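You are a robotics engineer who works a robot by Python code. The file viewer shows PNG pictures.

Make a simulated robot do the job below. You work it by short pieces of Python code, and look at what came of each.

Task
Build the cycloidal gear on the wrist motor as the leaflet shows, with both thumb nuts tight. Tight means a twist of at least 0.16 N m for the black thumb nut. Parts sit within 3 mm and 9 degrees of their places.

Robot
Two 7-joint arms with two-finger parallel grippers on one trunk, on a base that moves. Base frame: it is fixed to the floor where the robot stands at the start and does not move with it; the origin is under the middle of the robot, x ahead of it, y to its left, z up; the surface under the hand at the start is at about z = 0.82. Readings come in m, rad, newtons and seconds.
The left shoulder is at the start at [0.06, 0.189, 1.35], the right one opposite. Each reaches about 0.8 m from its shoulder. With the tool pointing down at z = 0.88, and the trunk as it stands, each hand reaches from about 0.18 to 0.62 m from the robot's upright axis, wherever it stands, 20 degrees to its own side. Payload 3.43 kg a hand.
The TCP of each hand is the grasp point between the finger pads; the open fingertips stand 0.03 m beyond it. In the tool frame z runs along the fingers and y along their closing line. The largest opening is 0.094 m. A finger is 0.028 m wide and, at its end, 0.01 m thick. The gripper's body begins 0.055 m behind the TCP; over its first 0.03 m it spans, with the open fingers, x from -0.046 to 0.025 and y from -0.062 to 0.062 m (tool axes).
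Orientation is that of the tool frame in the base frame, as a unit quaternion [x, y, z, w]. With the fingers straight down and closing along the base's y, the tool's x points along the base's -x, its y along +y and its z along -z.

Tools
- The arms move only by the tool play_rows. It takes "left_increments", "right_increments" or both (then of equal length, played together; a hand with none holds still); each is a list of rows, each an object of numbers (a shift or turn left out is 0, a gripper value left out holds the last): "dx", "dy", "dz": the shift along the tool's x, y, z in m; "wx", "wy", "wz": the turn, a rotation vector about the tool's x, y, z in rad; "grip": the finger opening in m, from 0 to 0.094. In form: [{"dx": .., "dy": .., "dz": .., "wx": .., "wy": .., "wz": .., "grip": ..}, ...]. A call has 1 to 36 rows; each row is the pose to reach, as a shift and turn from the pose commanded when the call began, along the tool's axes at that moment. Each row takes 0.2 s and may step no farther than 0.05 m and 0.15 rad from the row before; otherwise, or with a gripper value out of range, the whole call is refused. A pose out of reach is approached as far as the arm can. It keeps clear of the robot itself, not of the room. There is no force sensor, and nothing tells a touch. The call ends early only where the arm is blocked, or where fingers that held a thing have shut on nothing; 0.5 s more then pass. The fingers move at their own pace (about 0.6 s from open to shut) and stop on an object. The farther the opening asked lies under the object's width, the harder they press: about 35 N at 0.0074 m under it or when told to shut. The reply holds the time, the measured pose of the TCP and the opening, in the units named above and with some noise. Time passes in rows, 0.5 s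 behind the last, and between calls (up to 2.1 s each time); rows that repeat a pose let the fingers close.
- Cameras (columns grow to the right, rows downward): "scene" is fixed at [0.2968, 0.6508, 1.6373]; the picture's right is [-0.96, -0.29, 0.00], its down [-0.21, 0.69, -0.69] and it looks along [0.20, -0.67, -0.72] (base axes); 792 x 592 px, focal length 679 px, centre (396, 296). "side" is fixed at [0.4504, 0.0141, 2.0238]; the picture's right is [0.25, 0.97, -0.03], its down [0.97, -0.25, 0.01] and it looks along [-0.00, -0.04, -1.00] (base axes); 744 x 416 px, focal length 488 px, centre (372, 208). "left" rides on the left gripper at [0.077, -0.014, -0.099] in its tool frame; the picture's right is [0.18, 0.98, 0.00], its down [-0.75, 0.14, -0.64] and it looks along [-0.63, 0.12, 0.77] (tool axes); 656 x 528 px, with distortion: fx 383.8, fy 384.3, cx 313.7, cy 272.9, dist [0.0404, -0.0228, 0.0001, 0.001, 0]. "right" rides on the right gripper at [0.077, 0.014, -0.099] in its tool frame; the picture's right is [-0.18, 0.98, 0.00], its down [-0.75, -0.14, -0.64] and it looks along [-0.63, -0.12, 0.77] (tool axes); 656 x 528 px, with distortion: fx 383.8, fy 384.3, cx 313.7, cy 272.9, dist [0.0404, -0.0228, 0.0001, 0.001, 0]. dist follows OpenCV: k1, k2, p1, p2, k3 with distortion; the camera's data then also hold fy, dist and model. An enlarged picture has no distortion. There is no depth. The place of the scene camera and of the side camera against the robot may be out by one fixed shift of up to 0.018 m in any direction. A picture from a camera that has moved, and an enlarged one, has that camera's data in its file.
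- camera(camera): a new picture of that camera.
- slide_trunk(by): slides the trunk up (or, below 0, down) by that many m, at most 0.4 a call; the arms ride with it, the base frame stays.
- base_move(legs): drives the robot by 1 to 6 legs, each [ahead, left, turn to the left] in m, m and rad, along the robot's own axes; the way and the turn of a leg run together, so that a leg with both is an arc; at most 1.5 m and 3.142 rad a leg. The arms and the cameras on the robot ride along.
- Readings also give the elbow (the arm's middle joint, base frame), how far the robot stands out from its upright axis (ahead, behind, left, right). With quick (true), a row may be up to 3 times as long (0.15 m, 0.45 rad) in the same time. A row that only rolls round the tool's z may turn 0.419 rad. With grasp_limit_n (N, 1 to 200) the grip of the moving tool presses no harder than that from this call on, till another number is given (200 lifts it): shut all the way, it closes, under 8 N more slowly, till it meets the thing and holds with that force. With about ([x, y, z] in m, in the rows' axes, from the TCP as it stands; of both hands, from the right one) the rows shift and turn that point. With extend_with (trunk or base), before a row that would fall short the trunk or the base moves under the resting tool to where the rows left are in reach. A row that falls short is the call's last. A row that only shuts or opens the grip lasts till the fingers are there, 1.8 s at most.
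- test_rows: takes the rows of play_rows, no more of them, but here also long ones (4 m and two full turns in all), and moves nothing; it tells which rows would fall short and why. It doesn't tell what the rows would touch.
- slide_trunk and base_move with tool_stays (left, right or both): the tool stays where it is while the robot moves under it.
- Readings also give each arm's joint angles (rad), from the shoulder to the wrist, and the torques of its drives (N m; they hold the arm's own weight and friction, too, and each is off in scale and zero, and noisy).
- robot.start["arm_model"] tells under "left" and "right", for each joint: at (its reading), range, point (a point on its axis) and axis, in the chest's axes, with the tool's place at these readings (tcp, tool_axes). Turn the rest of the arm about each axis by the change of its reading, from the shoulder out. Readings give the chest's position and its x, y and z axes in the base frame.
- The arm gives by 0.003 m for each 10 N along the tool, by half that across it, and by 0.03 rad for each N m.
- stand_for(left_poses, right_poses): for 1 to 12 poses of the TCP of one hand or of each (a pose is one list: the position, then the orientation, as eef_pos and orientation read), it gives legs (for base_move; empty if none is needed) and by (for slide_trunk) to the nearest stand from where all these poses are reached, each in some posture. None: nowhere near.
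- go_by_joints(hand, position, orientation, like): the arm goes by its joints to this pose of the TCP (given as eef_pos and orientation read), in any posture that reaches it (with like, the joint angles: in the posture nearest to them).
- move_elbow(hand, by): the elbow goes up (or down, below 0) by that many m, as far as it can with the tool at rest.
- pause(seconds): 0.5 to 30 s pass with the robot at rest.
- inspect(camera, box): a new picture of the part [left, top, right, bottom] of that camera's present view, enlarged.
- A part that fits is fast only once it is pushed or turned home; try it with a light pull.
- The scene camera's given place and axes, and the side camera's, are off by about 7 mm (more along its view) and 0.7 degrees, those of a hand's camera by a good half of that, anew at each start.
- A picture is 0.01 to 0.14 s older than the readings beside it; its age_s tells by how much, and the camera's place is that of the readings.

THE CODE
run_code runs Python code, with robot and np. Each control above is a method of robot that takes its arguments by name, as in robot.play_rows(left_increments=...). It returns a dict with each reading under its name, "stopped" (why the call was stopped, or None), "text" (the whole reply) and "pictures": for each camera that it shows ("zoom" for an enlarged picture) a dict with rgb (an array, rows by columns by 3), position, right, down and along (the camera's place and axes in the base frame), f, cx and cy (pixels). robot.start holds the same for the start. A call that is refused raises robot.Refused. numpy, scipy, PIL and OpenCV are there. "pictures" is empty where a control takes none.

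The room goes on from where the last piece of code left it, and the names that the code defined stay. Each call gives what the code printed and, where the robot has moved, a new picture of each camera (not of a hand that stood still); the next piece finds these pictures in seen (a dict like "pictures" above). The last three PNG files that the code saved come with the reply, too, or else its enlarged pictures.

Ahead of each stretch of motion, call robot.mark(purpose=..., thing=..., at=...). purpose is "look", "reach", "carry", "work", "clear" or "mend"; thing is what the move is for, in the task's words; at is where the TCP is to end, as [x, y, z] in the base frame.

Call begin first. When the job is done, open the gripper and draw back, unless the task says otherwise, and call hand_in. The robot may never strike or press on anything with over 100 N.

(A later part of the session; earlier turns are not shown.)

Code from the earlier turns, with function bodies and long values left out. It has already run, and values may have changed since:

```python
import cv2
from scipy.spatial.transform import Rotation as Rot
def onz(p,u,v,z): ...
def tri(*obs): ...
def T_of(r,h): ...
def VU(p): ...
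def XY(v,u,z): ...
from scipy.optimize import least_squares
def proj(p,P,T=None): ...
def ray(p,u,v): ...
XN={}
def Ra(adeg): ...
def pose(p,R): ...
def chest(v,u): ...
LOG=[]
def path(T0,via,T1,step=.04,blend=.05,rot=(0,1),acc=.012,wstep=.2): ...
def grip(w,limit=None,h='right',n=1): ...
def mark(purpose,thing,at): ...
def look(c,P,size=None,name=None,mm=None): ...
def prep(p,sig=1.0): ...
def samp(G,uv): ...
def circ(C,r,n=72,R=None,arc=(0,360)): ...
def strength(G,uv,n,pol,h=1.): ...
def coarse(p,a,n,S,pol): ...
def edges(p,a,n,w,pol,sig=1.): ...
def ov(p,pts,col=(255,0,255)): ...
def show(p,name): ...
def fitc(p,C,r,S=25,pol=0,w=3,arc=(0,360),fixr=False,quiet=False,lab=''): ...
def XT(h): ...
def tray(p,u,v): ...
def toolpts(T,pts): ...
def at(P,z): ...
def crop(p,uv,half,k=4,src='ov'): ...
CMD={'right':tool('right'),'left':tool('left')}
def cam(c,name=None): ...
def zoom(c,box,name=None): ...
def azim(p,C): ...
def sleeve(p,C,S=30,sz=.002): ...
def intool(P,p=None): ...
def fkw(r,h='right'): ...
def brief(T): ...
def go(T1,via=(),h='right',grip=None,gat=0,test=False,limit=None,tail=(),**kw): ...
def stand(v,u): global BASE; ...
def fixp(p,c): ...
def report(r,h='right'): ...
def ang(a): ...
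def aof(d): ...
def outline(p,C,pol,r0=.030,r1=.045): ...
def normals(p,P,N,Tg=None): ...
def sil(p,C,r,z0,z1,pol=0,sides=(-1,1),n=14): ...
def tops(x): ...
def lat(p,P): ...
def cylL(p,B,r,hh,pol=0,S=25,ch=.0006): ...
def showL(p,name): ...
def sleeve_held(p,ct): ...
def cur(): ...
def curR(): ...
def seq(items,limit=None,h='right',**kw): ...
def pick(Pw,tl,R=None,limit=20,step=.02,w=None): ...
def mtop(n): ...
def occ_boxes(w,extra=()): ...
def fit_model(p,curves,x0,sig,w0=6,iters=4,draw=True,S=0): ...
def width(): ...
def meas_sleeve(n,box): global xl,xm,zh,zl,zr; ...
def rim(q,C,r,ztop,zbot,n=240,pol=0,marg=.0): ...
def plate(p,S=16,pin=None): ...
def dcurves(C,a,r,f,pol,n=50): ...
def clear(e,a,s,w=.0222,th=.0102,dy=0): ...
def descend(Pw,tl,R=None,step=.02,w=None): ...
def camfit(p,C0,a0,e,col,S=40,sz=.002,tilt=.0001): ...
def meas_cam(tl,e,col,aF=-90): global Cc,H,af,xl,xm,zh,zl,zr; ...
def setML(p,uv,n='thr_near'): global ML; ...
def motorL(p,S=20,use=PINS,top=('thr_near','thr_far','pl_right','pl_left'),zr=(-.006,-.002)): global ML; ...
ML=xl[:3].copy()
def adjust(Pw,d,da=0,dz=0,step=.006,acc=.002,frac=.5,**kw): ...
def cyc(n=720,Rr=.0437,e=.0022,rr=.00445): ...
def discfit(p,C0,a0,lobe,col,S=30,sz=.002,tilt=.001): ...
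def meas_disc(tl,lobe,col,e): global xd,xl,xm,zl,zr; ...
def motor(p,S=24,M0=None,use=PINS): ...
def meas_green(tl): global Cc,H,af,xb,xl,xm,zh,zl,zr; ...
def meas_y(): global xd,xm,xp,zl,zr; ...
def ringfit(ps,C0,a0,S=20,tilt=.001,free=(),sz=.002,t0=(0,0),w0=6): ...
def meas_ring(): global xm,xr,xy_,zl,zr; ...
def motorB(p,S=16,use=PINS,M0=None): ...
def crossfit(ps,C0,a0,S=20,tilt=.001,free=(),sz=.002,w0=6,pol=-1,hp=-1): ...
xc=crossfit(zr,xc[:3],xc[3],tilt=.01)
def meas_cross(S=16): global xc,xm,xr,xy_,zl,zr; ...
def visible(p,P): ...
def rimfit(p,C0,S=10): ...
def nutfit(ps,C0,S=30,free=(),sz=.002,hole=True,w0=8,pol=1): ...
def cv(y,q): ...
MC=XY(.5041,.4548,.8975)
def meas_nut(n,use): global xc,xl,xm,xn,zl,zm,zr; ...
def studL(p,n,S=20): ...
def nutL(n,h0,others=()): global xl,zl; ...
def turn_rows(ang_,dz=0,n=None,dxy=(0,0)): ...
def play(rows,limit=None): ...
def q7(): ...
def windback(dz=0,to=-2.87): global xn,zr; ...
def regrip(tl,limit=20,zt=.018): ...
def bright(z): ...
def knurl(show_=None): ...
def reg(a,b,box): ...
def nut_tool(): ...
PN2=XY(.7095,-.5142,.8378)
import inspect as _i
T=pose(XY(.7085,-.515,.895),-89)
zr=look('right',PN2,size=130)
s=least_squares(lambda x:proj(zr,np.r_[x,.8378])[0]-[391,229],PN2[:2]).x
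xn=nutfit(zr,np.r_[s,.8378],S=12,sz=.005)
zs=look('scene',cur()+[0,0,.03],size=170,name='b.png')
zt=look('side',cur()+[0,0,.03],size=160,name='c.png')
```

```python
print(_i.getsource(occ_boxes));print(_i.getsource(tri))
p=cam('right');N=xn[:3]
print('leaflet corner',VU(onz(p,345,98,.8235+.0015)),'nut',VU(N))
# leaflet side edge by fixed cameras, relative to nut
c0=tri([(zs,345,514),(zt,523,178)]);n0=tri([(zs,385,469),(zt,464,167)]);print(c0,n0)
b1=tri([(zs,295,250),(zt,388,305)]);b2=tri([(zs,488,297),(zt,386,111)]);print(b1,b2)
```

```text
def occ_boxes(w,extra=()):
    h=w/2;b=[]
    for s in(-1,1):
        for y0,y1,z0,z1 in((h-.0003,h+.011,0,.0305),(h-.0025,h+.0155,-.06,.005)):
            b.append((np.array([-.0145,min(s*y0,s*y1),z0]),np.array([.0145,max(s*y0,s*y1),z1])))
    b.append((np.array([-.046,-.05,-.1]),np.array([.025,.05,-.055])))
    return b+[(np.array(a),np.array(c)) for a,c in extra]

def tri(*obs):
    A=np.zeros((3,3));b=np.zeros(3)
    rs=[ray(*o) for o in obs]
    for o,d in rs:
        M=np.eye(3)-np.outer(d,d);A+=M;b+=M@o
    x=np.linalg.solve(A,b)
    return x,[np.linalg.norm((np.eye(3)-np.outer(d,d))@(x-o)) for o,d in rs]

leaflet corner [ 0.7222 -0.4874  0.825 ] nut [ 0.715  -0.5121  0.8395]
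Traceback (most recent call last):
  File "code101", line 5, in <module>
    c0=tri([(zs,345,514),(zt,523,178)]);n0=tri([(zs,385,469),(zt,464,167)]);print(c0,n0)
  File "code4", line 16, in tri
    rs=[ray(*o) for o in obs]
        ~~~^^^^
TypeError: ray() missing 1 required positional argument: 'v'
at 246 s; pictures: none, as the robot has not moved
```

```python
for nm,a_,b_ in (('corner',(345,514),(523,178)),('nut',(385,469),(464,167)),('body+y',(295,250),(388,305)),('body-y',(488,297),(386,111))):
    x,e=tri((zs,*a_),(zt,*b_));print(nm,VU(x),np.round(e,4))
# leaflet edge line: planes through both pictures
def pl(z,a,b):
    o,d1=ray(z,*a);_,d2=ray(z,*b);n=np.cross(d1,d2);return n/np.linalg.norm(n)
dl=np.cross(pl(zs,(345,514),(101,0)),pl(zt,(523,178),(376,416)));dl/=dl[2];print('edge dir',VU(dl))
# body corner from the hand camera
for uv in ((41,382),(617,321)):
    print(intool(onz(p,*uv,cur()[2]+.055)))
C=onz(p,345,98,.825)
for a in (-89,-85,-80):
    Tg=pose(N+[0,0,.0185],a);E=(C+np.outer(np.linspace(0,.16,9),dl)-Tg[:3,3])@Tg[:3,:3];print(a,np.round(E*1000).tolist())
```

```text
corner [ 0.7163 -0.4891  0.8242] [0.0001 0.0001]
nut [ 0.7081 -0.5144  0.8373] [0.0007 0.0007]
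body+y [ 0.7506 -0.4949  0.9455] [0.0003 0.0003]
body-y [ 0.6551 -0.494   0.9475] [0.0007 0.0007]
edge dir [ 0.6272 -0.0316  1.    ]
[ 0.0246 -0.0467 -0.055 ]
[ 0.0238  0.0472 -0.055 ]
-89 [[25.0, 8.0, 33.0], [24.0, 20.0, 13.0], [23.0, 33.0, -7.0], [22.0, 45.0, -27.0], [21.0, 58.0, -47.0], [20.0, 70.0, -67.0], [19.0, 83.0, -87.0], [19.0, 95.0, -107.0], [18.0, 108.0, -127.0]]
-85 [[24.0, 9.0, 33.0], [22.0, 22.0, 13.0], [20.0, 34.0, -7.0], [19.0, 47.0, -27.0], [17.0, 59.0, -47.0], [15.0, 72.0, -67.0], [14.0, 84.0, -87.0], [12.0, 96.0, -107.0], [10.0, 109.0, -127.0]]
-80 [[23.0, 11.0, 33.0], [20.0, 24.0, 13.0], [17.0, 36.0, -7.0], [15.0, 48.0, -27.0], [12.0, 60.0, -47.0], [9.0, 73.0, -67.0], [6.0, 85.0, -87.0], [3.0, 97.0, -107.0], [1.0, 109.0, -127.0]]
at 246 s; pictures: none, as the robot has not moved
```

```python
mark('reach','second black thumb nut',N+[0,0,.0178])
r=descend(N,[0,0,.0178])
zr=look('right',N-[0,0,.006],size=130);zr['occ']=occ_boxes(width()+.001)
xn=nutfit(zr,N,S=36,sz=.002);show(zr,'a.png')
```

```text
t 247.2 stop None w 0.0344 cmd [ 715.  -512.1  857.3  -89.     0.     0. ]
   fk [-7.5 -1.6  0.  -0.3  1.3  2.9] read [-5.4 -2.7 -1.9 -0.4 -2.3  6.8] cam [-4.4 -2.5 -2.4 -0.3 -1.3  4.7]
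   q [0.747, 1.573, 0.267, 0.717, 0.007, 0.586, 1.054] tq [0.64, -17.0, -8.99, -3.8, 0.04, -0.04, -0.11]
nut top [ 714.57 -511.66  839.51] {} res 1.45 213 tool [ 0.33 -0.42 17.81]
at 247 s; pictures: scene, right, side, a.png
```

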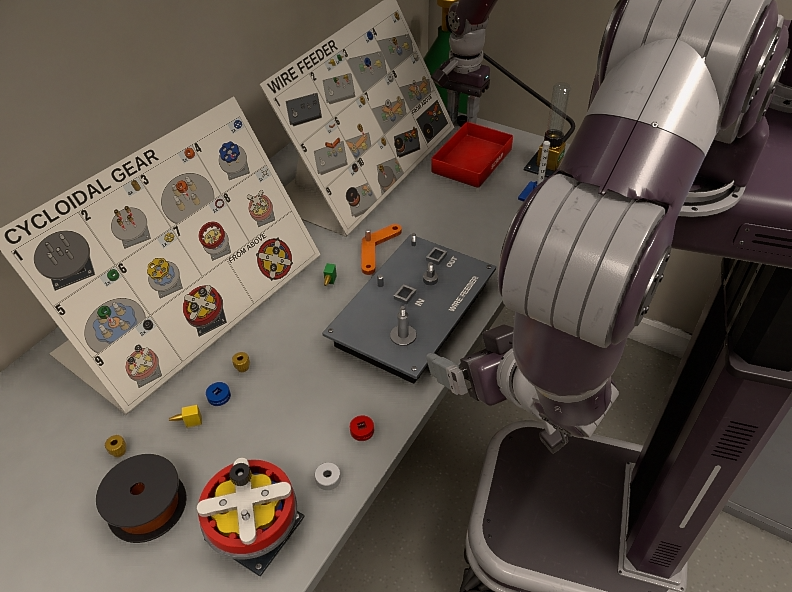

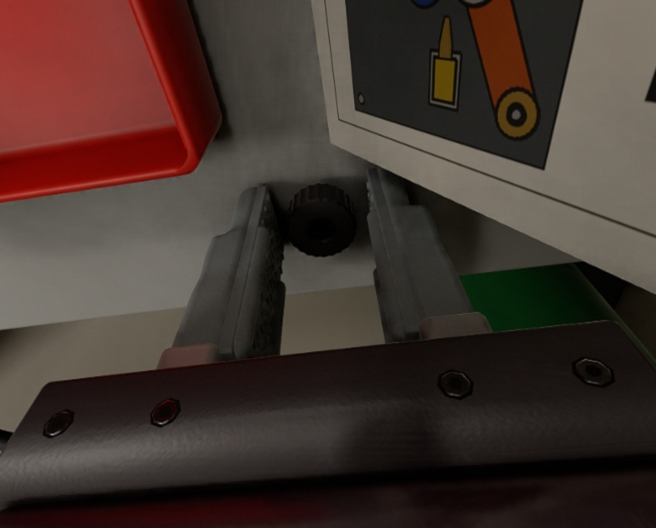

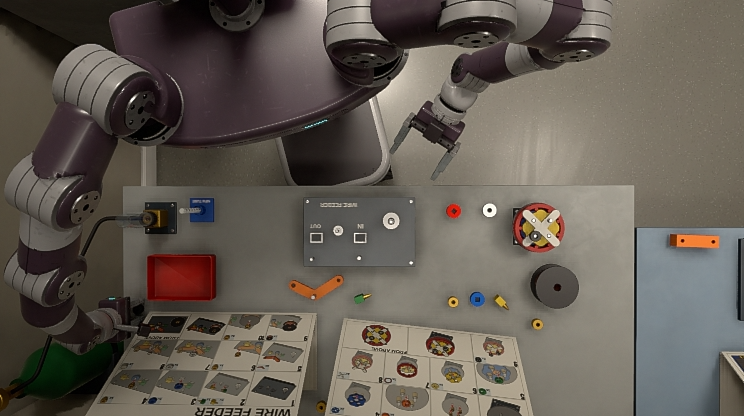

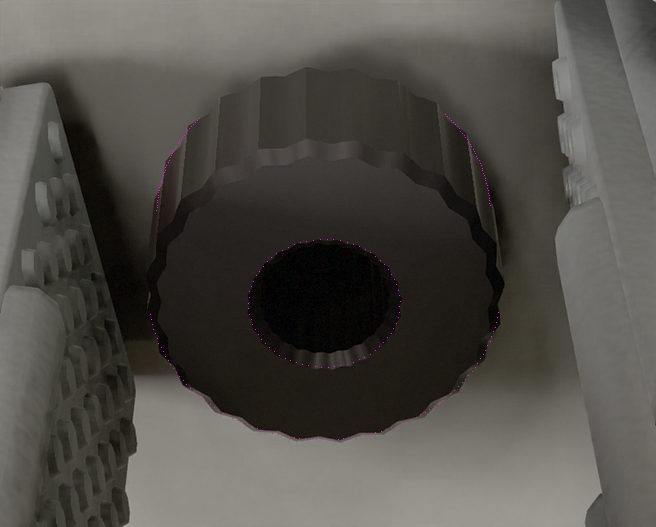

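```python
r=grip(0.,limit=20)
zr=look('right',N-[0,0,.006],size=130);zr['occ']=occ_boxes(width()+.001)
xn=nutfit(zr,xn[:3],S=16,sz=.002);show(zr,'a.png');tlN=intool(xn[:3],zr);print(tlN)
T1=pose(XY(.60,-.27,1.06),30)
kw=dict(via=[XY(.713,-.513,.93),XY(.685,-.505,1.06)],blend=.03,rot=(.45,1))
print(go(T1,test=True,**kw))
Ts=path(CMD['right'],kw['via'],T1,blend=.03,rot=(.45,1))
for T in Ts: print(brief(T))
```

```text
t 248.1 stop None w 0.0236 cmd [ 715.  -512.1  857.3  -89.     0.     0. ]
   fk [-8.  -0.7  0.  -0.2 -3.2  2.9] read [-6.8 -0.8 -3.5 -0.4 -3.5  5.2] cam [-4.6 -2.9 -3.1 -0.3 -4.5  3.4]
   q [0.745, 1.573, 0.267, 0.717, 0.003, 0.59, 1.058] tq [0.66, -17.11, -9.19, -4.2, -0.09, 0.13, -0.1]
nut top [ 715.01 -512.09  839.4 ] {} res 1.33 184 tool [-0.09  0.08 17.91]
[-0.0001  0.0001  0.0179]
every row is in reach
[ 714.9 -512.1  860.3  -89.     0.     0. ]
[ 714.7 -512.2  868.3  -89.     0.     0. ]
[ 714.3 -512.4  881.2  -89.     0.     0. ]
[ 713.9 -512.6  897.8  -89.     0.     0. ]
[ 713.1 -512.7  914.3  -89.     0.     0. ]
[ 711.5 -512.4  930.9  -89.     0.     0. ]
[ 709.  -511.8  947.2  -89.     0.     0. ]
[ 705.8 -510.9  963.5  -89.     0.     0. ]
[ 702.3 -509.9  979.7  -89.     0.     0. ]
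[ 698.8 -508.9  995.9  -89.     0.     0. ]
[ 695.3 -508.  1012.1  -89.     0.     0. ]
[ 691.8 -507.  1028.2  -89.     0.     0. ]
[ 687.8 -504.  1044.   -89.     0.     0. ]
[ 682.  -494.4 1055.8  -86.2    0.     0. ]
[ 675.9 -479.7 1059.9  -78.2    0.     0. ]
[ 670.2 -464.1 1060.   -70.1    0.     0. ]
[ 664.6 -448.5 1060.   -62.1    0.     0. ]
[ 658.9 -432.9 1060.   -54.     0.     0. ]
[ 653.3 -417.3 1060.   -46.     0.     0. ]
[ 647.6 -401.7 1060.   -37.9    0.     0. ]
[ 642.  -386.1 1060.   -29.9    0.     0. ]
[ 636.3 -370.5 1060.   -21.8    0.     0. ]
[ 630.7 -354.9 1060.   -13.8    0.     0. ]
[ 625.1 -339.3 1060.    -5.7    0.     0. ]
[ 619.4 -323.7 1060.     2.3    0.     0. ]
[ 613.8 -308.1 1060.    10.4    0.     0. ]
[ 608.1 -292.5 1060.    18.4    0.     0. ]
[ 603.7 -280.3 1060.    24.7    0.     0. ]
[ 601.  -272.8 1060.    28.6    0.     0. ]
[ 600. -270. 1060.   30.    0.    0.]
at 248 s; pictures: scene, right, side, a.png
```

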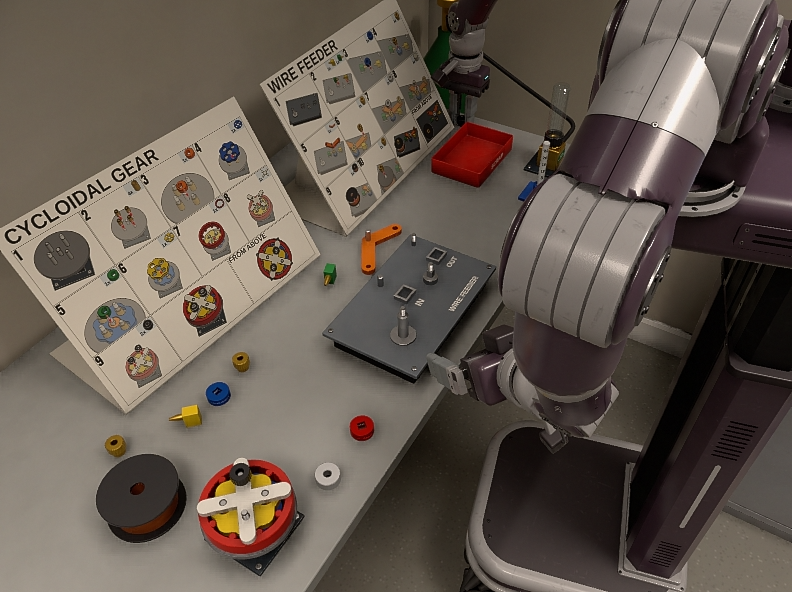

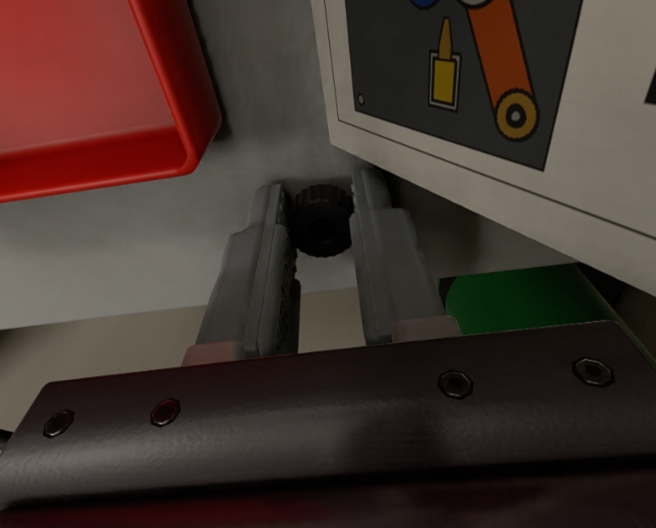

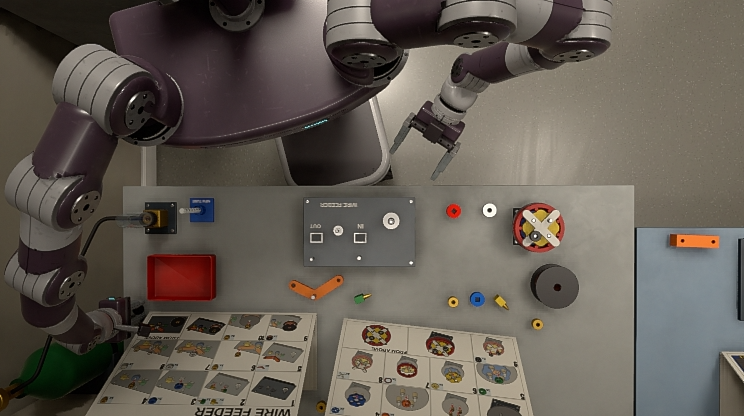

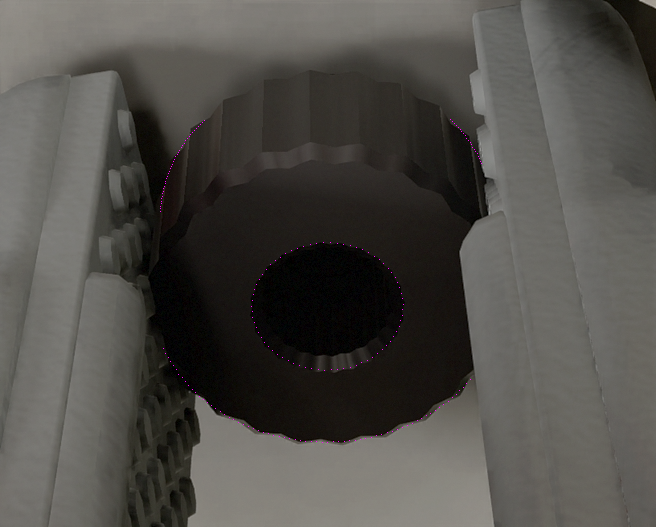

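```python
n='thr_near';aM=220
pm=mtop(n)+[0,0,.008+.018]-Ra(aM)@tlN
mark('carry','second black thumb nut',pm)
T1=pose(XY(.60,-.18,1.05),62)
kw=dict(via=[XY(.713,-.513,.93),XY(.685,-.505,1.06)],blend=.03,rot=(.36,1))
t=go(T1,test=True,**kw);print(t)
Ts=path(CMD['right'],kw['via'],T1,blend=.03,rot=kw['rot']);print(len(Ts),max(Rot.from_matrix(a[:3,:3].T@b[:3,:3]).magnitude() for a,b in zip(Ts,Ts[1:])))
assert t.startswith('every')
r=go(T1,**kw)
assert not r['stopped'] and width()>.02
r=stand(.167,.262)
print(VU(pm),go(pose(pm,aM),via=[at(pm,1.02)],blend=.04,rot=(0,.85),test=True))
```

```text
every row is in reach
32 0.14258608739349532
t 255.5 stop None w 0.0236 cmd [ 600. -180. 1050.   62.    0.    0.]
   fk [-5.   0.1 -0.4 -0.3  1.4 -4.2] read [-2.8 -0.8 -1.9 -0.5  1.2 -1.6] cam [-2.6 -0.7 -0.3 -0.4  0.8 -2.5]
   q [-0.075, 0.485, 0.702, 1.737, -0.009, 0.218, -0.745] tq [0.38, -11.65, -7.52, -2.24, -0.15, 0.0, 0.04]
t 258.5 stop None w 0.0236 cmd [ 586.2  195.1 1050.    61.6    0.     0. ]
   fk [-4.   2.8 -1.3 -0.1  0.8 -3.2] read [-2.2  1.1 -1.9 -0.1 -1.6 -1.2] cam [-2.   1.8 -1.8  0.  -1.5 -1.4]
   q [-0.072, 0.485, 0.702, 1.737, 0.0, 0.218, -0.756] tq [0.51, -11.42, -7.47, -2.1, 0.01, 0.07, -0.04]
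base [ 0.2277  0.2109 -0.002 ] [0.169  0.2603 0.    ]
[0.4868 0.4722 0.9532] every row is in reach
at 258 s; pictures: scene, right, left, side
```

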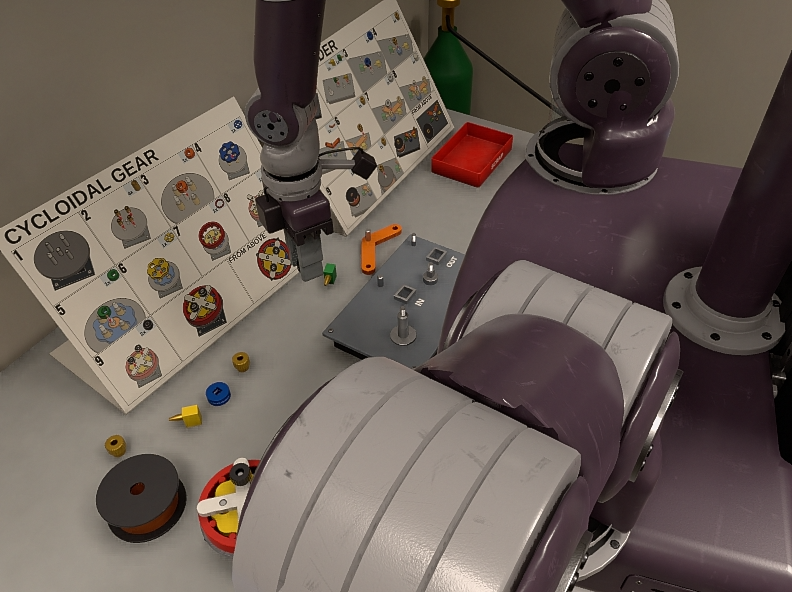

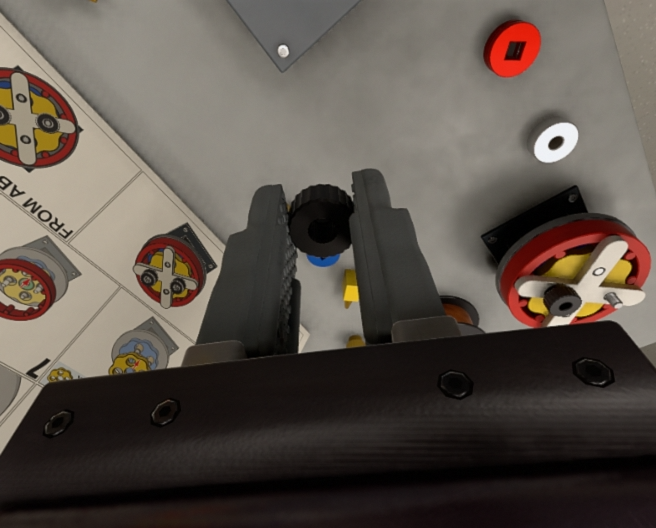

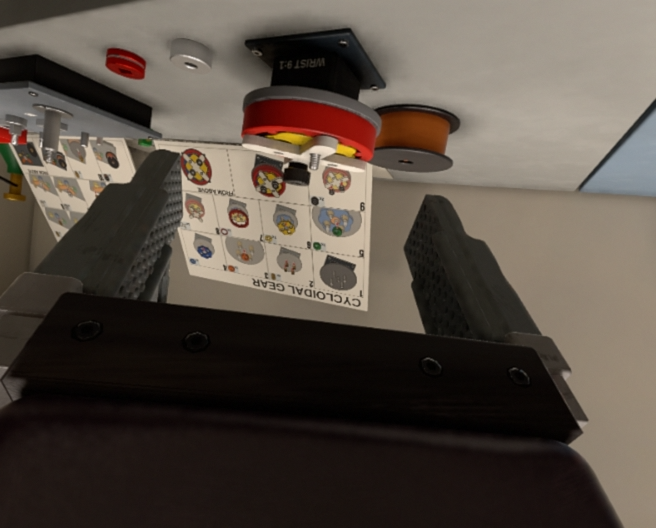

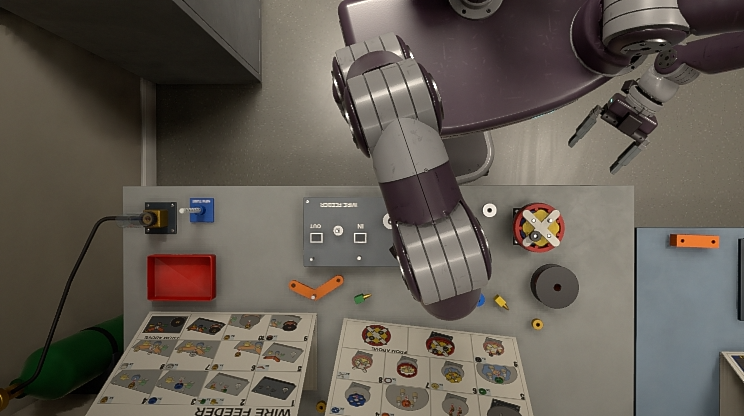

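```python
for q in ([0,.057,.03],[0,-.057,.03],[-.014,.047,.03],[-.014,-.047,.03],[-.046,.05,-.055],[-.046,-.05,-.055]):
    P=toolpts(CMD['left'],np.array(q));print(q,VU(P),np.linalg.norm((P-pm)[:2]))
zl=look('left',mtop(n));showL(zl,'a.png');print(proj(zl,mtop(n)))
```

```text
[0, 0.057, 0.03] [0.3768 0.5869 0.9536] 0.1589224621494224
[0, -0.057, 0.03] [0.3147 0.4913 0.9536] 0.17316574562610665
[-0.014, 0.047, 0.03] [0.3781 0.5742 0.965 ] 0.14903264328279509
[-0.014, -0.047, 0.03] [0.3269 0.4953 0.965 ] 0.16158875591758273
[-0.046, 0.05, -0.055] [0.3367 0.6046 1.04  ] 0.20012509900870382
[-0.046, -0.05, -0.055] [0.2822 0.5207 1.04  ] 0.21023606087115848
[[327.8947 261.9012]]
at 258 s; pictures: a.png
```

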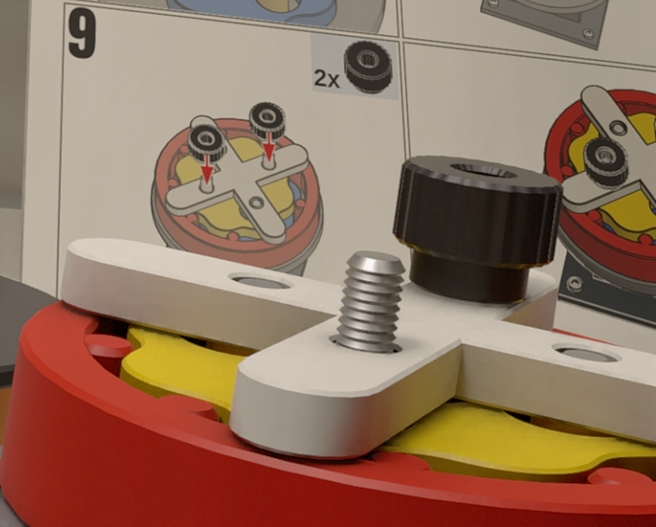

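```python
setML(zl,(376,256));zl=look('left',tops(np.r_[ML,0])[n]);xl=studL(zl,['thr_near'],S=12);ML=xl[:3].copy();ZL_REF=zl
r=go(pose(pm,aM),via=[at(pm,1.02)],blend=.04,rot=(0,.85))
d=meas_nut(n,['pl_left']);showL(zl,'b.png');print(q7())
```

```text
studL [501.5831 449.0087 899.5855] 0.5100273220926339 104
t 264.4 stop None w 0.0236 cmd [ 486.8  472.2  953.2 -140.     0.     0. ]
   fk [-3.1  1.4 -2.1 -0.1  0.9  1.3] read [-1.1 -0.6 -2.5 -0.1 -0.   4.5] cam [ 0.5 -0.2 -1.6 -0.1 -0.9  3.8]
   q [-0.813, 1.028, 0.525, 1.189, 0.007, 0.396, -2.786] tq [-0.34, -15.76, -8.67, -2.73, -0.03, 0.11, -0.08]
nut top [486.9  472.3  935.65] {} res 0.83 170 tool [ 0.09  0.05 17.56]
cross top [504.15 454.46 899.7 ] ang 44.99 tilt [ 0.  -0.1] {} res 0.33 179 tool [ 1.82 24.88 53.46]
motorB [503.82 454.86 900.06] ang -0.10 res 0.10 36
nut offset by cross [0.0809 0.5243 6.1466] lateral 0.5034860902597101
-2.786
at 264 s; pictures: scene, right, side, a.png, b.png
```

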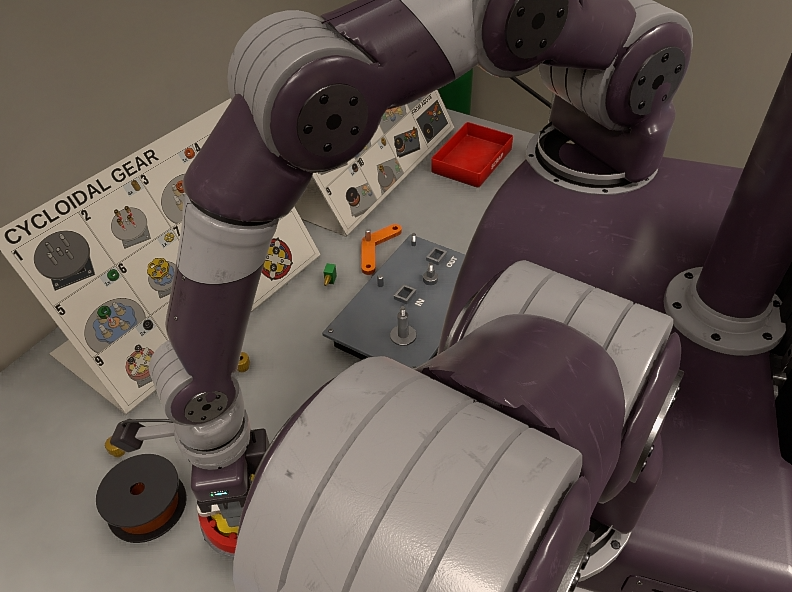

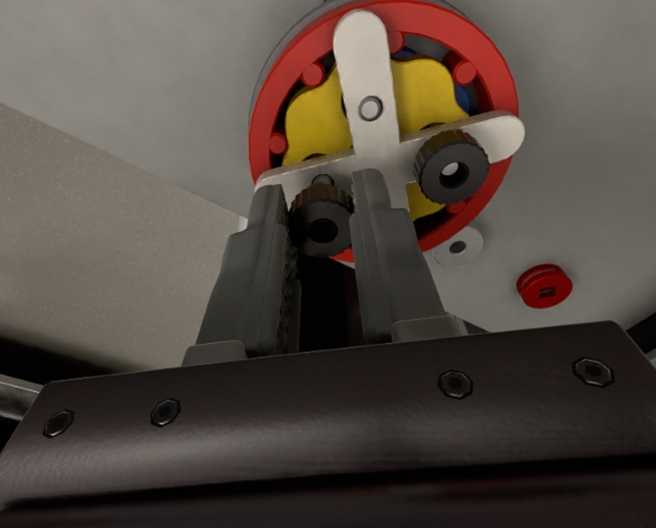

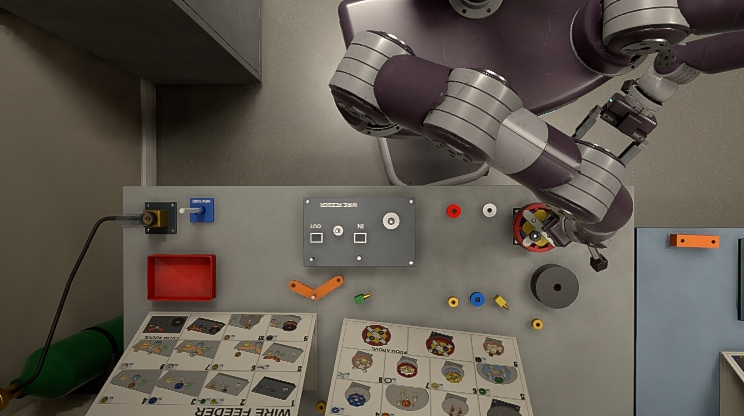

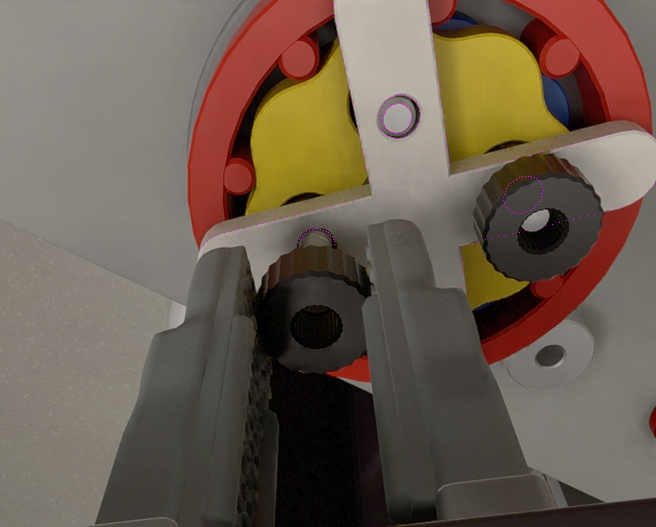

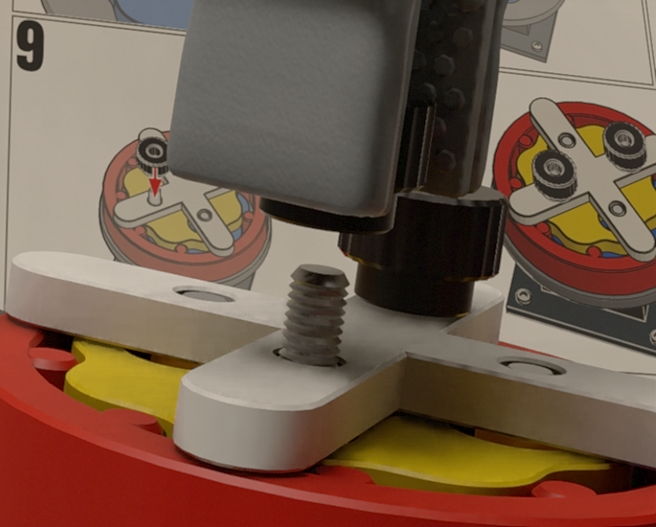

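```python
tlN=intool(xn[:3],zr);MC2=xc[:3].copy()
dd=d*.5
mark('carry','second black thumb nut',cur()-[dd[0],dd[1],.015])
r=adjust(xn[:3],dd,0,.015,step=.004,acc=.002,frac=.3)
MC_old=MC.copy();MC=MC2
d=meas_nut(n,['pl_left']);showL(zl,'b.png');print('bottom above cross',(xn[2]-.018-xc[2])*1000,q7(),r['right joints allow a turn about the tool\'s z of'])
```

```text
t 266.0 stop None w 0.0236 cmd [ 486.8  472.   938.2 -140.     0.     0. ]
   fk [-2.8  1.8  1.4 -0.1  2.4 -1.1] read [-1.5 -1.  -0.4 -0.1 -1.8 -0.9] cam [ 0.2 -0.4  0.3 -0.1  0.3 -0.8]
   q [-0.815, 1.072, 0.52, 1.155, 0.0, 0.393, -2.777] tq [-1.34, -13.84, -7.85, -2.79, 0.15, -0.31, -0.06]
nut top [487.07 472.08 920.77] {} res 0.99 174 tool [ 0.3   0.1  17.44]
cross top [504.77 454.65 898.02] ang 44.93 tilt [ 0. -0.] {} res 0.28 143 tool [ 2.69 24.78 40.23]
motorB [504.96 454.41 898.48] ang -0.10 res 0.49 23
nut offset by cross [-0.3734  0.1018 -7.053 ] lateral -0.0798705377934315
bottom above cross 4.746965545785686 -2.777 [5.76, -0.175]
at 266 s; pictures: scene, right, side, a.png, b.png
```

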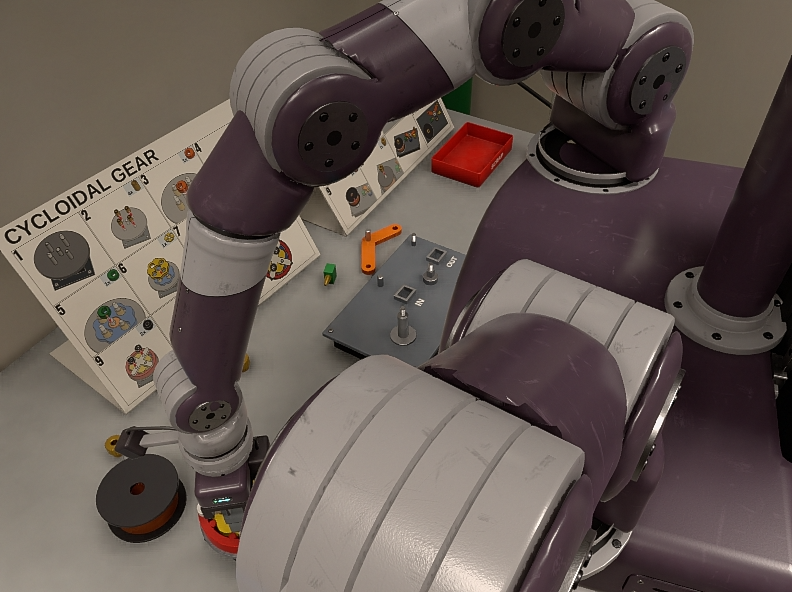

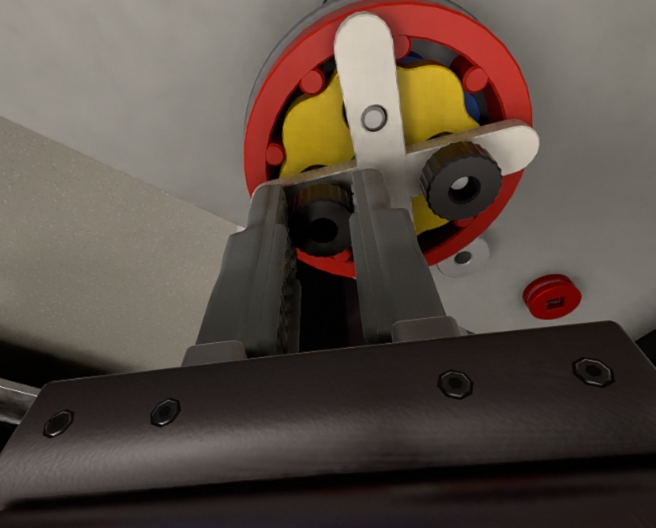

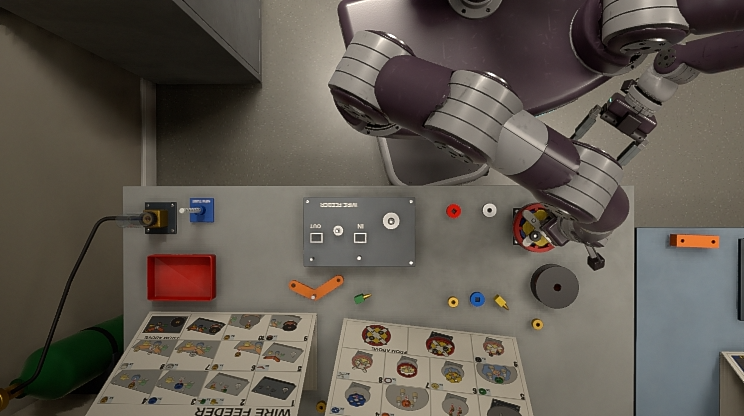

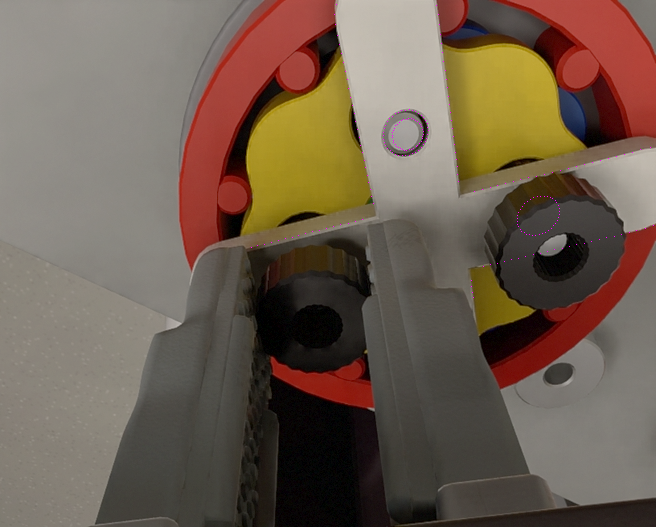

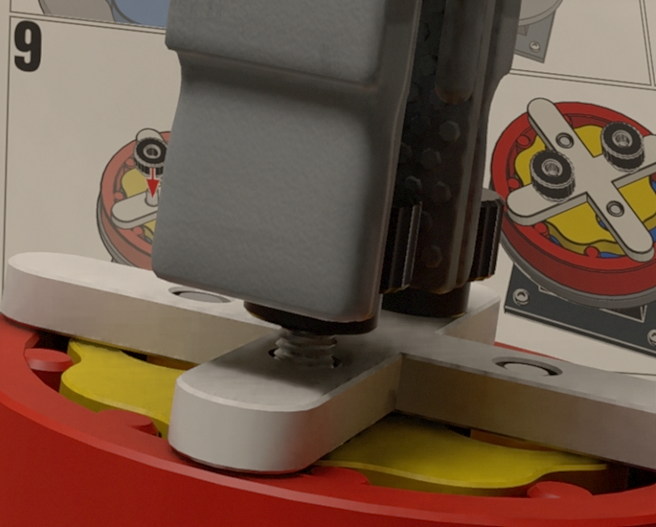

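```python
for h,r_,Tc,C,p in LOG[-30:]:
    print(r_['t'],brief(C)[:4],'cam',(brief(Tc@np.linalg.inv(XN[h]))-brief(C))[:3],r_[h+'_gripper_width'],r_[h+'_joint angles'][6],r_[h+'_joint torques'])
```

```text
205.1 [ 522.3  438.2  937.9 -142.3] cam [-0.6 -1.2 -1.1] 0.0241 -2.875 [0.25, -15.54, -8.37, -2.47, -0.17, 0.11, -0.12]
208.3 [ 522.3  438.2  936.7 -110. ] cam [-1.  -0.1 -0.9] 0.0242 2.84 [0.63, -16.18, -9.66, -3.82, -0.04, -0.08, -0.12]
211.9 [ 522.3  438.2  936.7 -142.9] cam [-1.3 -0.4 -2.1] 0.033 -2.85 [0.18, -14.92, -8.73, -3.16, 0.14, 0.12, -0.05]
213.2 [ 522.3  438.2  936.7 -142.9] cam [-1.2 -0.1 -1. ] 0.0242 -2.861 [0.34, -15.21, -8.27, -3.17, -0.04, 0.13, -0.12]
216.5 [ 522.3  438.2  935.5 -110.6] cam [-0.7  0.1 -0.9] 0.0242 2.855 [0.33, -15.57, -8.47, -2.9, -0.13, -0.08, -0.04]
220.0 [ 522.3  438.2  935.5 -142.6] cam [-0.4 -1.8 -1.5] 0.033 -2.876 [0.11, -16.07, -7.86, -2.71, -0.1, 0.01, -0.02]
220.9 [ 522.3  438.2  935.5 -142.6] cam [-1.9 -0.8 -1.6] 0.0244 -2.869 [1.16, -15.06, -8.27, -3.4, -0.09, 0.09, -0.04]
223.2 [522.3 438.2 934.7  11.1] cam [-2.1 -1.  -2.2] 0.0243 0.749 [-0.21, -15.92, -8.75, -3.0, 0.29, -0.18, -0.01]
224.0 [522.3 438.2 934.5 -29. ] cam [-0.4 -0.9 -1.3] 0.0245 1.433 [-0.5, -16.03, -8.38, -3.2, 0.09, 0.11, 0.12]
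225.2 [522.3 438.2 934.4 -57.6] cam [-1.7 -1.2 -1.7] 0.0244 1.922 [0.76, -15.46, -8.04, -2.97, 0.08, -0.1, -0.02]
226.5 [ 522.3  438.2  934.2 -113.6] cam [-1.4 -0.5 -0.9] 0.0244 2.908 [0.98, -15.26, -8.59, -3.52, 0.24, 0.04, 0.04]
228.4 [522.3 438.2 934.2  -4.3] cam [-0.9  0.  -0.7] 0.0331 1.007 [0.33, -15.2, -7.83, -3.02, -0.06, 0.06, -0.06]
229.0 [521.6 437.8 933.7  -4.3] cam [-0.3  1.2 -0.3] 0.0235 1.012 [-0.67, -16.02, -8.74, -2.91, -0.01, -0.13, -0.04]
230.0 [521.6 437.8 933.7 -10.6] cam [-0.3  0.5 -0.7] 0.0233 1.1 [0.42, -14.04, -6.66, -3.03, 0.3, 0.05, 0.09]
230.7 [521.6 437.8 939.7 -10.6] cam [-0.4  0.5 -6.6] 0.0233 1.103 [1.01, -19.41, -10.17, -2.75, 0.08, 0.83, 0.02]
231.7 [521.6 437.8 934.2 -11.9] cam [ 0.2  0.4 -1.1] 0.0233 1.14 [-0.43, -15.33, -8.11, -2.42, 0.44, 0.16, 0.11]
233.0 [521.6 437.8 934.2 -34.2] cam [ 0.2  1.7 -0.8] 0.0238 1.527 [0.52, -14.14, -8.13, -2.94, 0.39, 0.22, 0.26]
233.7 [521.6 437.8 934.2 -41.1] cam [-0.9  0.1 -1.7] 0.0238 1.653 [0.27, -15.04, -8.18, -2.89, 0.08, 0.13, 0.16]
235.1 [ 521.6  437.8  934.2 -101.3] cam [ 0.2 -0.9 -1.9] 0.0238 2.714 [-1.59, -14.67, -7.82, -2.57, 0.42, 0.34, 0.05]
235.6 [ 521.6  437.8  934.2 -108.4] cam [-0.2  0.4 -0.6] 0.0234 2.826 [0.8, -14.98, -7.21, -2.4, 0.08, 0.34, 0.23]
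236.1 [ 521.6  437.8  934.2 -108.4] cam [-0.6 -0.6 -0.6] 0.0385 2.836 [-0.73, -14.06, -8.47, -2.88, -0.12, 0.15, 0.06]
241.0 [ 685. -137. 1040.  -90.] cam [-0.5 -0.2 -3.3] 0.0385 1.049 [-0.21, -15.67, -9.29, -3.79, -0.09, 0.11, -0.02]
243.9 [ 700.  -518.  1040.   -89.9] cam [-3.9 -2.6 -2.3] 0.0385 1.049 [0.4, -15.59, -9.26, -3.77, -0.09, 0.03, -0.05]
245.7 [ 708.5 -515.   895.   -89. ] cam [-4.1 -2.  -2.6] 0.0344 1.042 [0.3, -17.42, -8.48, -3.43, 0.02, -0.04, -0.06]
247.2 [ 715.  -512.1  857.3  -89. ] cam [-4.4 -2.5 -2.4] 0.0344 1.054 [0.64, -17.0, -8.99, -3.8, 0.04, -0.04, -0.11]
248.1 [ 715.  -512.1  857.3  -89. ] cam [-4.6 -2.9 -3.1] 0.0236 1.058 [0.66, -17.11, -9.19, -4.2, -0.09, 0.13, -0.1]
255.5 [ 600. -180. 1050.   62.] cam [-2.6 -0.7 -0.3] 0.0236 -0.745 [0.38, -11.65, -7.52, -2.24, -0.15, 0.0, 0.04]
258.5 [ 586.2  195.1 1050.    61.6] cam [-2.   1.8 -1.8] 0.0236 -0.756 [0.51, -11.42, -7.47, -2.1, 0.01, 0.07, -0.04]
264.4 [ 486.8  472.2  953.2 -140. ] cam [ 0.5 -0.2 -1.6] 0.0236 -2.786 [-0.34, -15.76, -8.67, -2.73, -0.03, 0.11, -0.08]
266.0 [ 486.8  472.   938.2 -140. ] cam [ 0.2 -0.4  0.3] 0.0236 -2.777 [-1.34, -13.84, -7.85, -2.79, 0.15, -0.31, -0.06]
at 266 s; pictures: none, as the robot has not moved
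```

```python
for h,r_,Tc,C,p in LOG[-44:-29]:
    print(r_['t'],brief(C)[:4],'cam',(brief(Tc@np.linalg.inv(XN[h]))-brief(C))[:3],r_[h+'_gripper_width'],r_[h+'_joint angles'][6],r_[h+'_joint torques'])
def nutL2(h0,hh=.002):
    global zl
    zl=look('left',tops(np.r_[ML,0])['thr_near'])
    A=cv2.cvtColor(ZL_REF['rgb'].astype(np.uint8),cv2.COLOR_RGB2GRAY).astype(np.float32);B=cv2.cvtColor(zl['rgb'].astype(np.uint8),cv2.COLOR_RGB2GRAY).astype(np.float32)
    s,_=cv2.phaseCorrelate(A[380:528,:].copy(),B[380:528,:].copy(),cv2.createHanningWindow((656,148),cv2.CV_32F))
    z={k:v for k,v in ZL_REF.items() if k in('position','right','down','along','f','fy','cx','cy','cam','T0','cmd')}
    z['rgb']=cv2.warpAffine(zl['rgb'].astype(np.uint8),np.array([[1,0,-s[0]],[0,1,-s[1]]],float),(656,528),borderMode=cv2.BORDER_REPLICATE);zl=z
    Bq=at(tops(np.r_[ML,0])['thr_near'],ML[2]+h0);b=cylL(z,Bq,.009,hh,1,S=14);print('shift',np.round(s,1),'nut bottom above cross %.2f'%((b[2]-ML[2])*1000));showL(z,'b.png');return b[2]-ML[2]
nutL2(.0056)
```

```text
172.8 [524.6 474.5 934.3  45.1] cam [-1.7  0.5 -0.8] 0.0172 0.19 [0.4, -16.72, -8.79, -3.23, 0.03, -0.03, -0.14]
174.4 [524.6 474.7 921.9  45.1] cam [-0.2 -0.8 -0.3] 0.0172 0.185 [0.94, -16.65, -8.45, -3.09, -0.13, 0.09, -0.01]
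175.0 [524.6 474.7 921.9  45.1] cam [-0.6 -1.7  0. ] 0.0282 0.185 [-0.3, -16.67, -8.08, -3.25, -0.07, 0.16, -0.04]
178.4 [675.2 210.8 895.  100. ] cam [-2.   1.2 -0.9] 0.0402 -1.485 [-0.25, -16.1, -8.0, -2.28, -0.15, 0.05, 0.0]
179.9 [674.9 210.9 856.8 100. ] cam [ 0.  -1.1 -1. ] 0.0338 -1.489 [0.3, -16.32, -7.77, -2.2, 0.05, 0.05, -0.1]
181.0 [674.5 210.8 856.3 100. ] cam [ 0.3 -0.2 -0.6] 0.0239 -1.473 [0.08, -15.47, -7.81, -2.61, -0.06, 0.23, 0.03]
186.1 [ 521.2  437.5  949.7 -145. ] cam [ 0.5 -1.9  0.1] 0.0239 -2.822 [0.08, -15.77, -7.85, -2.72, -0.12, 0.01, -0.02]
187.5 [ 522.1  438.3  941.9 -145. ] cam [-0.5 -0.8 -0.2] 0.0239 -2.822 [-0.24, -15.21, -7.78, -2.51, -0.09, 0.01, -0.09]
188.6 [ 522.   438.1  936.9 -145. ] cam [-0.9 -0.8  1.3] 0.0239 -2.82 [0.24, -12.56, -6.78, -2.28, -0.13, -0.12, 0.07]
191.9 [ 522.   438.1  936.9 -109.9] cam [-1.3  0.4  0.2] 0.0239 2.85 [-0.42, -13.44, -6.71, -2.51, 0.17, 0.09, 0.01]
195.6 [ 522.   438.1  938.4 -142.1] cam [-0.9 -1.  -1.7] 0.0326 -2.871 [0.05, -16.04, -8.48, -2.09, 0.08, -0.02, 0.01]
196.5 [ 522.   438.1  938.4 -142.1] cam [ 0.2 -0.1 -0.4] 0.024 -2.869 [0.66, -16.01, -7.87, -2.7, -0.02, 0.02, -0.09]
199.7 [ 522.   438.1  937.2 -109.9] cam [-0.1  0.4 -0.8] 0.024 2.847 [0.31, -15.75, -7.66, -2.9, -0.09, 0.06, -0.03]
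203.8 [ 522.   438.1  937.2 -142.3] cam [-0.4 -0.6 -1.6] 0.0329 -2.882 [0.84, -15.0, -8.51, -2.87, 0.01, 0.06, -0.16]
205.1 [ 522.3  438.2  937.9 -142.3] cam [-0.6 -1.2 -1.1] 0.0241 -2.875 [0.25, -15.54, -8.37, -2.47, -0.17, 0.11, -0.12]
Traceback (most recent call last):
  File "code110", line 11, in <module>
    nutL2(.0056)
    ~~~~~^^^^^^^
  File "code110", line 7, in nutL2
    s,_=cv2.phaseCorrelate(A[380:528,:].copy(),B[380:528,:].copy(),cv2.createHanningWindow((656,148),cv2.CV_32F))
        ~~~~~~~~~~~~~~~~~~^^^^^^^^^^^^^^^^^^^^^^^^^^^^^^^^^^^^^^^^^^^^^^^^^^^^^^^^^^^^^^^^^^^^^^^^^^^^^^^^^^^^^^^
cv2.error: OpenCV(4.12.0) /io/opencv/modules/imgproc/src/phasecorr.cpp:534: error: (-215:Assertion failed) src1.size == window.size in function 'phaseCorrelate'
at 266 s; pictures: 898_zoom.png
```

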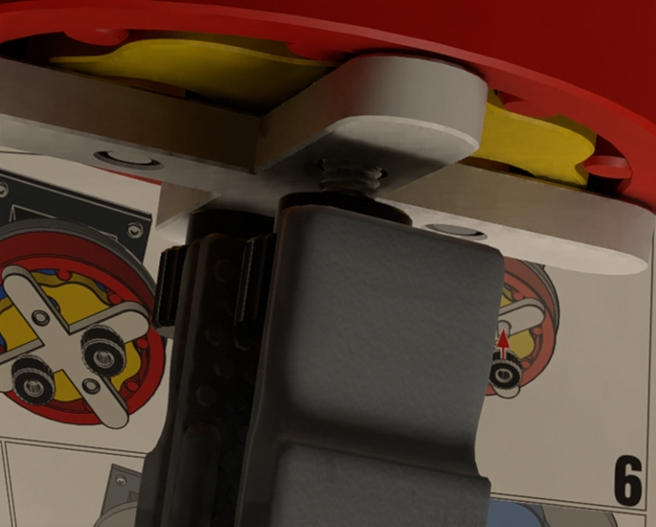

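```python
def nutL2(h0,hh=.002):
    global zl
    zl=look('left',tops(np.r_[ML,0])['thr_near'])
    G=lambda z:cv2.cvtColor(z['rgb'].astype(np.uint8),cv2.COLOR_RGB2GRAY).astype(np.float32)[0:150,0:640].copy()
    s,_=cv2.phaseCorrelate(G(ZL_REF),G(zl),cv2.createHanningWindow((640,150),cv2.CV_32F))
    z={k:v for k,v in ZL_REF.items() if k in('position','right','down','along','f','fy','cx','cy','cam','T0','cmd')}
    z['rgb']=cv2.warpAffine(zl['rgb'].astype(np.uint8),np.array([[1,0,-s[0]],[0,1,-s[1]]],float),(656,528),borderMode=cv2.BORDER_REPLICATE);zl=z
    Bq=at(tops(np.r_[ML,0])['thr_near'],ML[2]+h0);b=cylL(z,Bq,.009,hh,1,S=14);print('shift',np.round(s,1),'nut bottom above cross %.2f'%((b[2]-ML[2])*1000));showL(z,'b.png');return b[2]-ML[2]
nutL2(.0056);showL(zl,'c.png');z=knurl()
mark('work','second black thumb nut',cur()-[0,0,.0007])
r=play(turn_rows(5.63,.0007))
nutL2(.0045);z=knurl();show(z,'a.png')
```

```text
cylL lateral 0.11 up -0.16 res 0.49 43 lat dir [ 0.4737  0.8807 -0.    ]
shift [12.7 -2.5] nut bottom above cross 5.44
nut top [487.11 472.1  920.83] {} res 1.04 183 tool [ 0.34  0.11 17.38]
   knurl world phase (deg mod 15, amp) [(5.61, 2.1), (5.27, 2.3)] tool yaw -140.12
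t 269.2 stop None w 0.0236 cmd [ 486.8  472.   937.5 -102.6    0.     0. ]
   fk [-2.8  1.6  1.5  0.2 -0.1 -6.1] read [-0.5 -0.2 -0.6  0.2 -2.7 -5.7] cam [-0.5  0.7 -0.4  0.2 -3.7 -5.8]
   q [-0.815, 1.077, 0.527, 1.134, 0.0, 0.408, 2.848] tq [-0.57, -14.07, -9.21, -3.68, 0.04, -0.57, 0.0]
cylL lateral -0.46 up -0.03 res 0.74 35 lat dir [ 0.4737  0.8807 -0.    ]
shift [12.9  3.2] nut bottom above cross 4.47
nut top [486.92 472.07 920.05] {} res 1.18 160 tool [ 0.23  0.15 17.46]
   knurl world phase (deg mod 15, amp) [(12.76, 2.0), (13.04, 2.3)] tool yaw -102.40
at 269 s; pictures: scene, right, side, c.png, b.png, a.png
```

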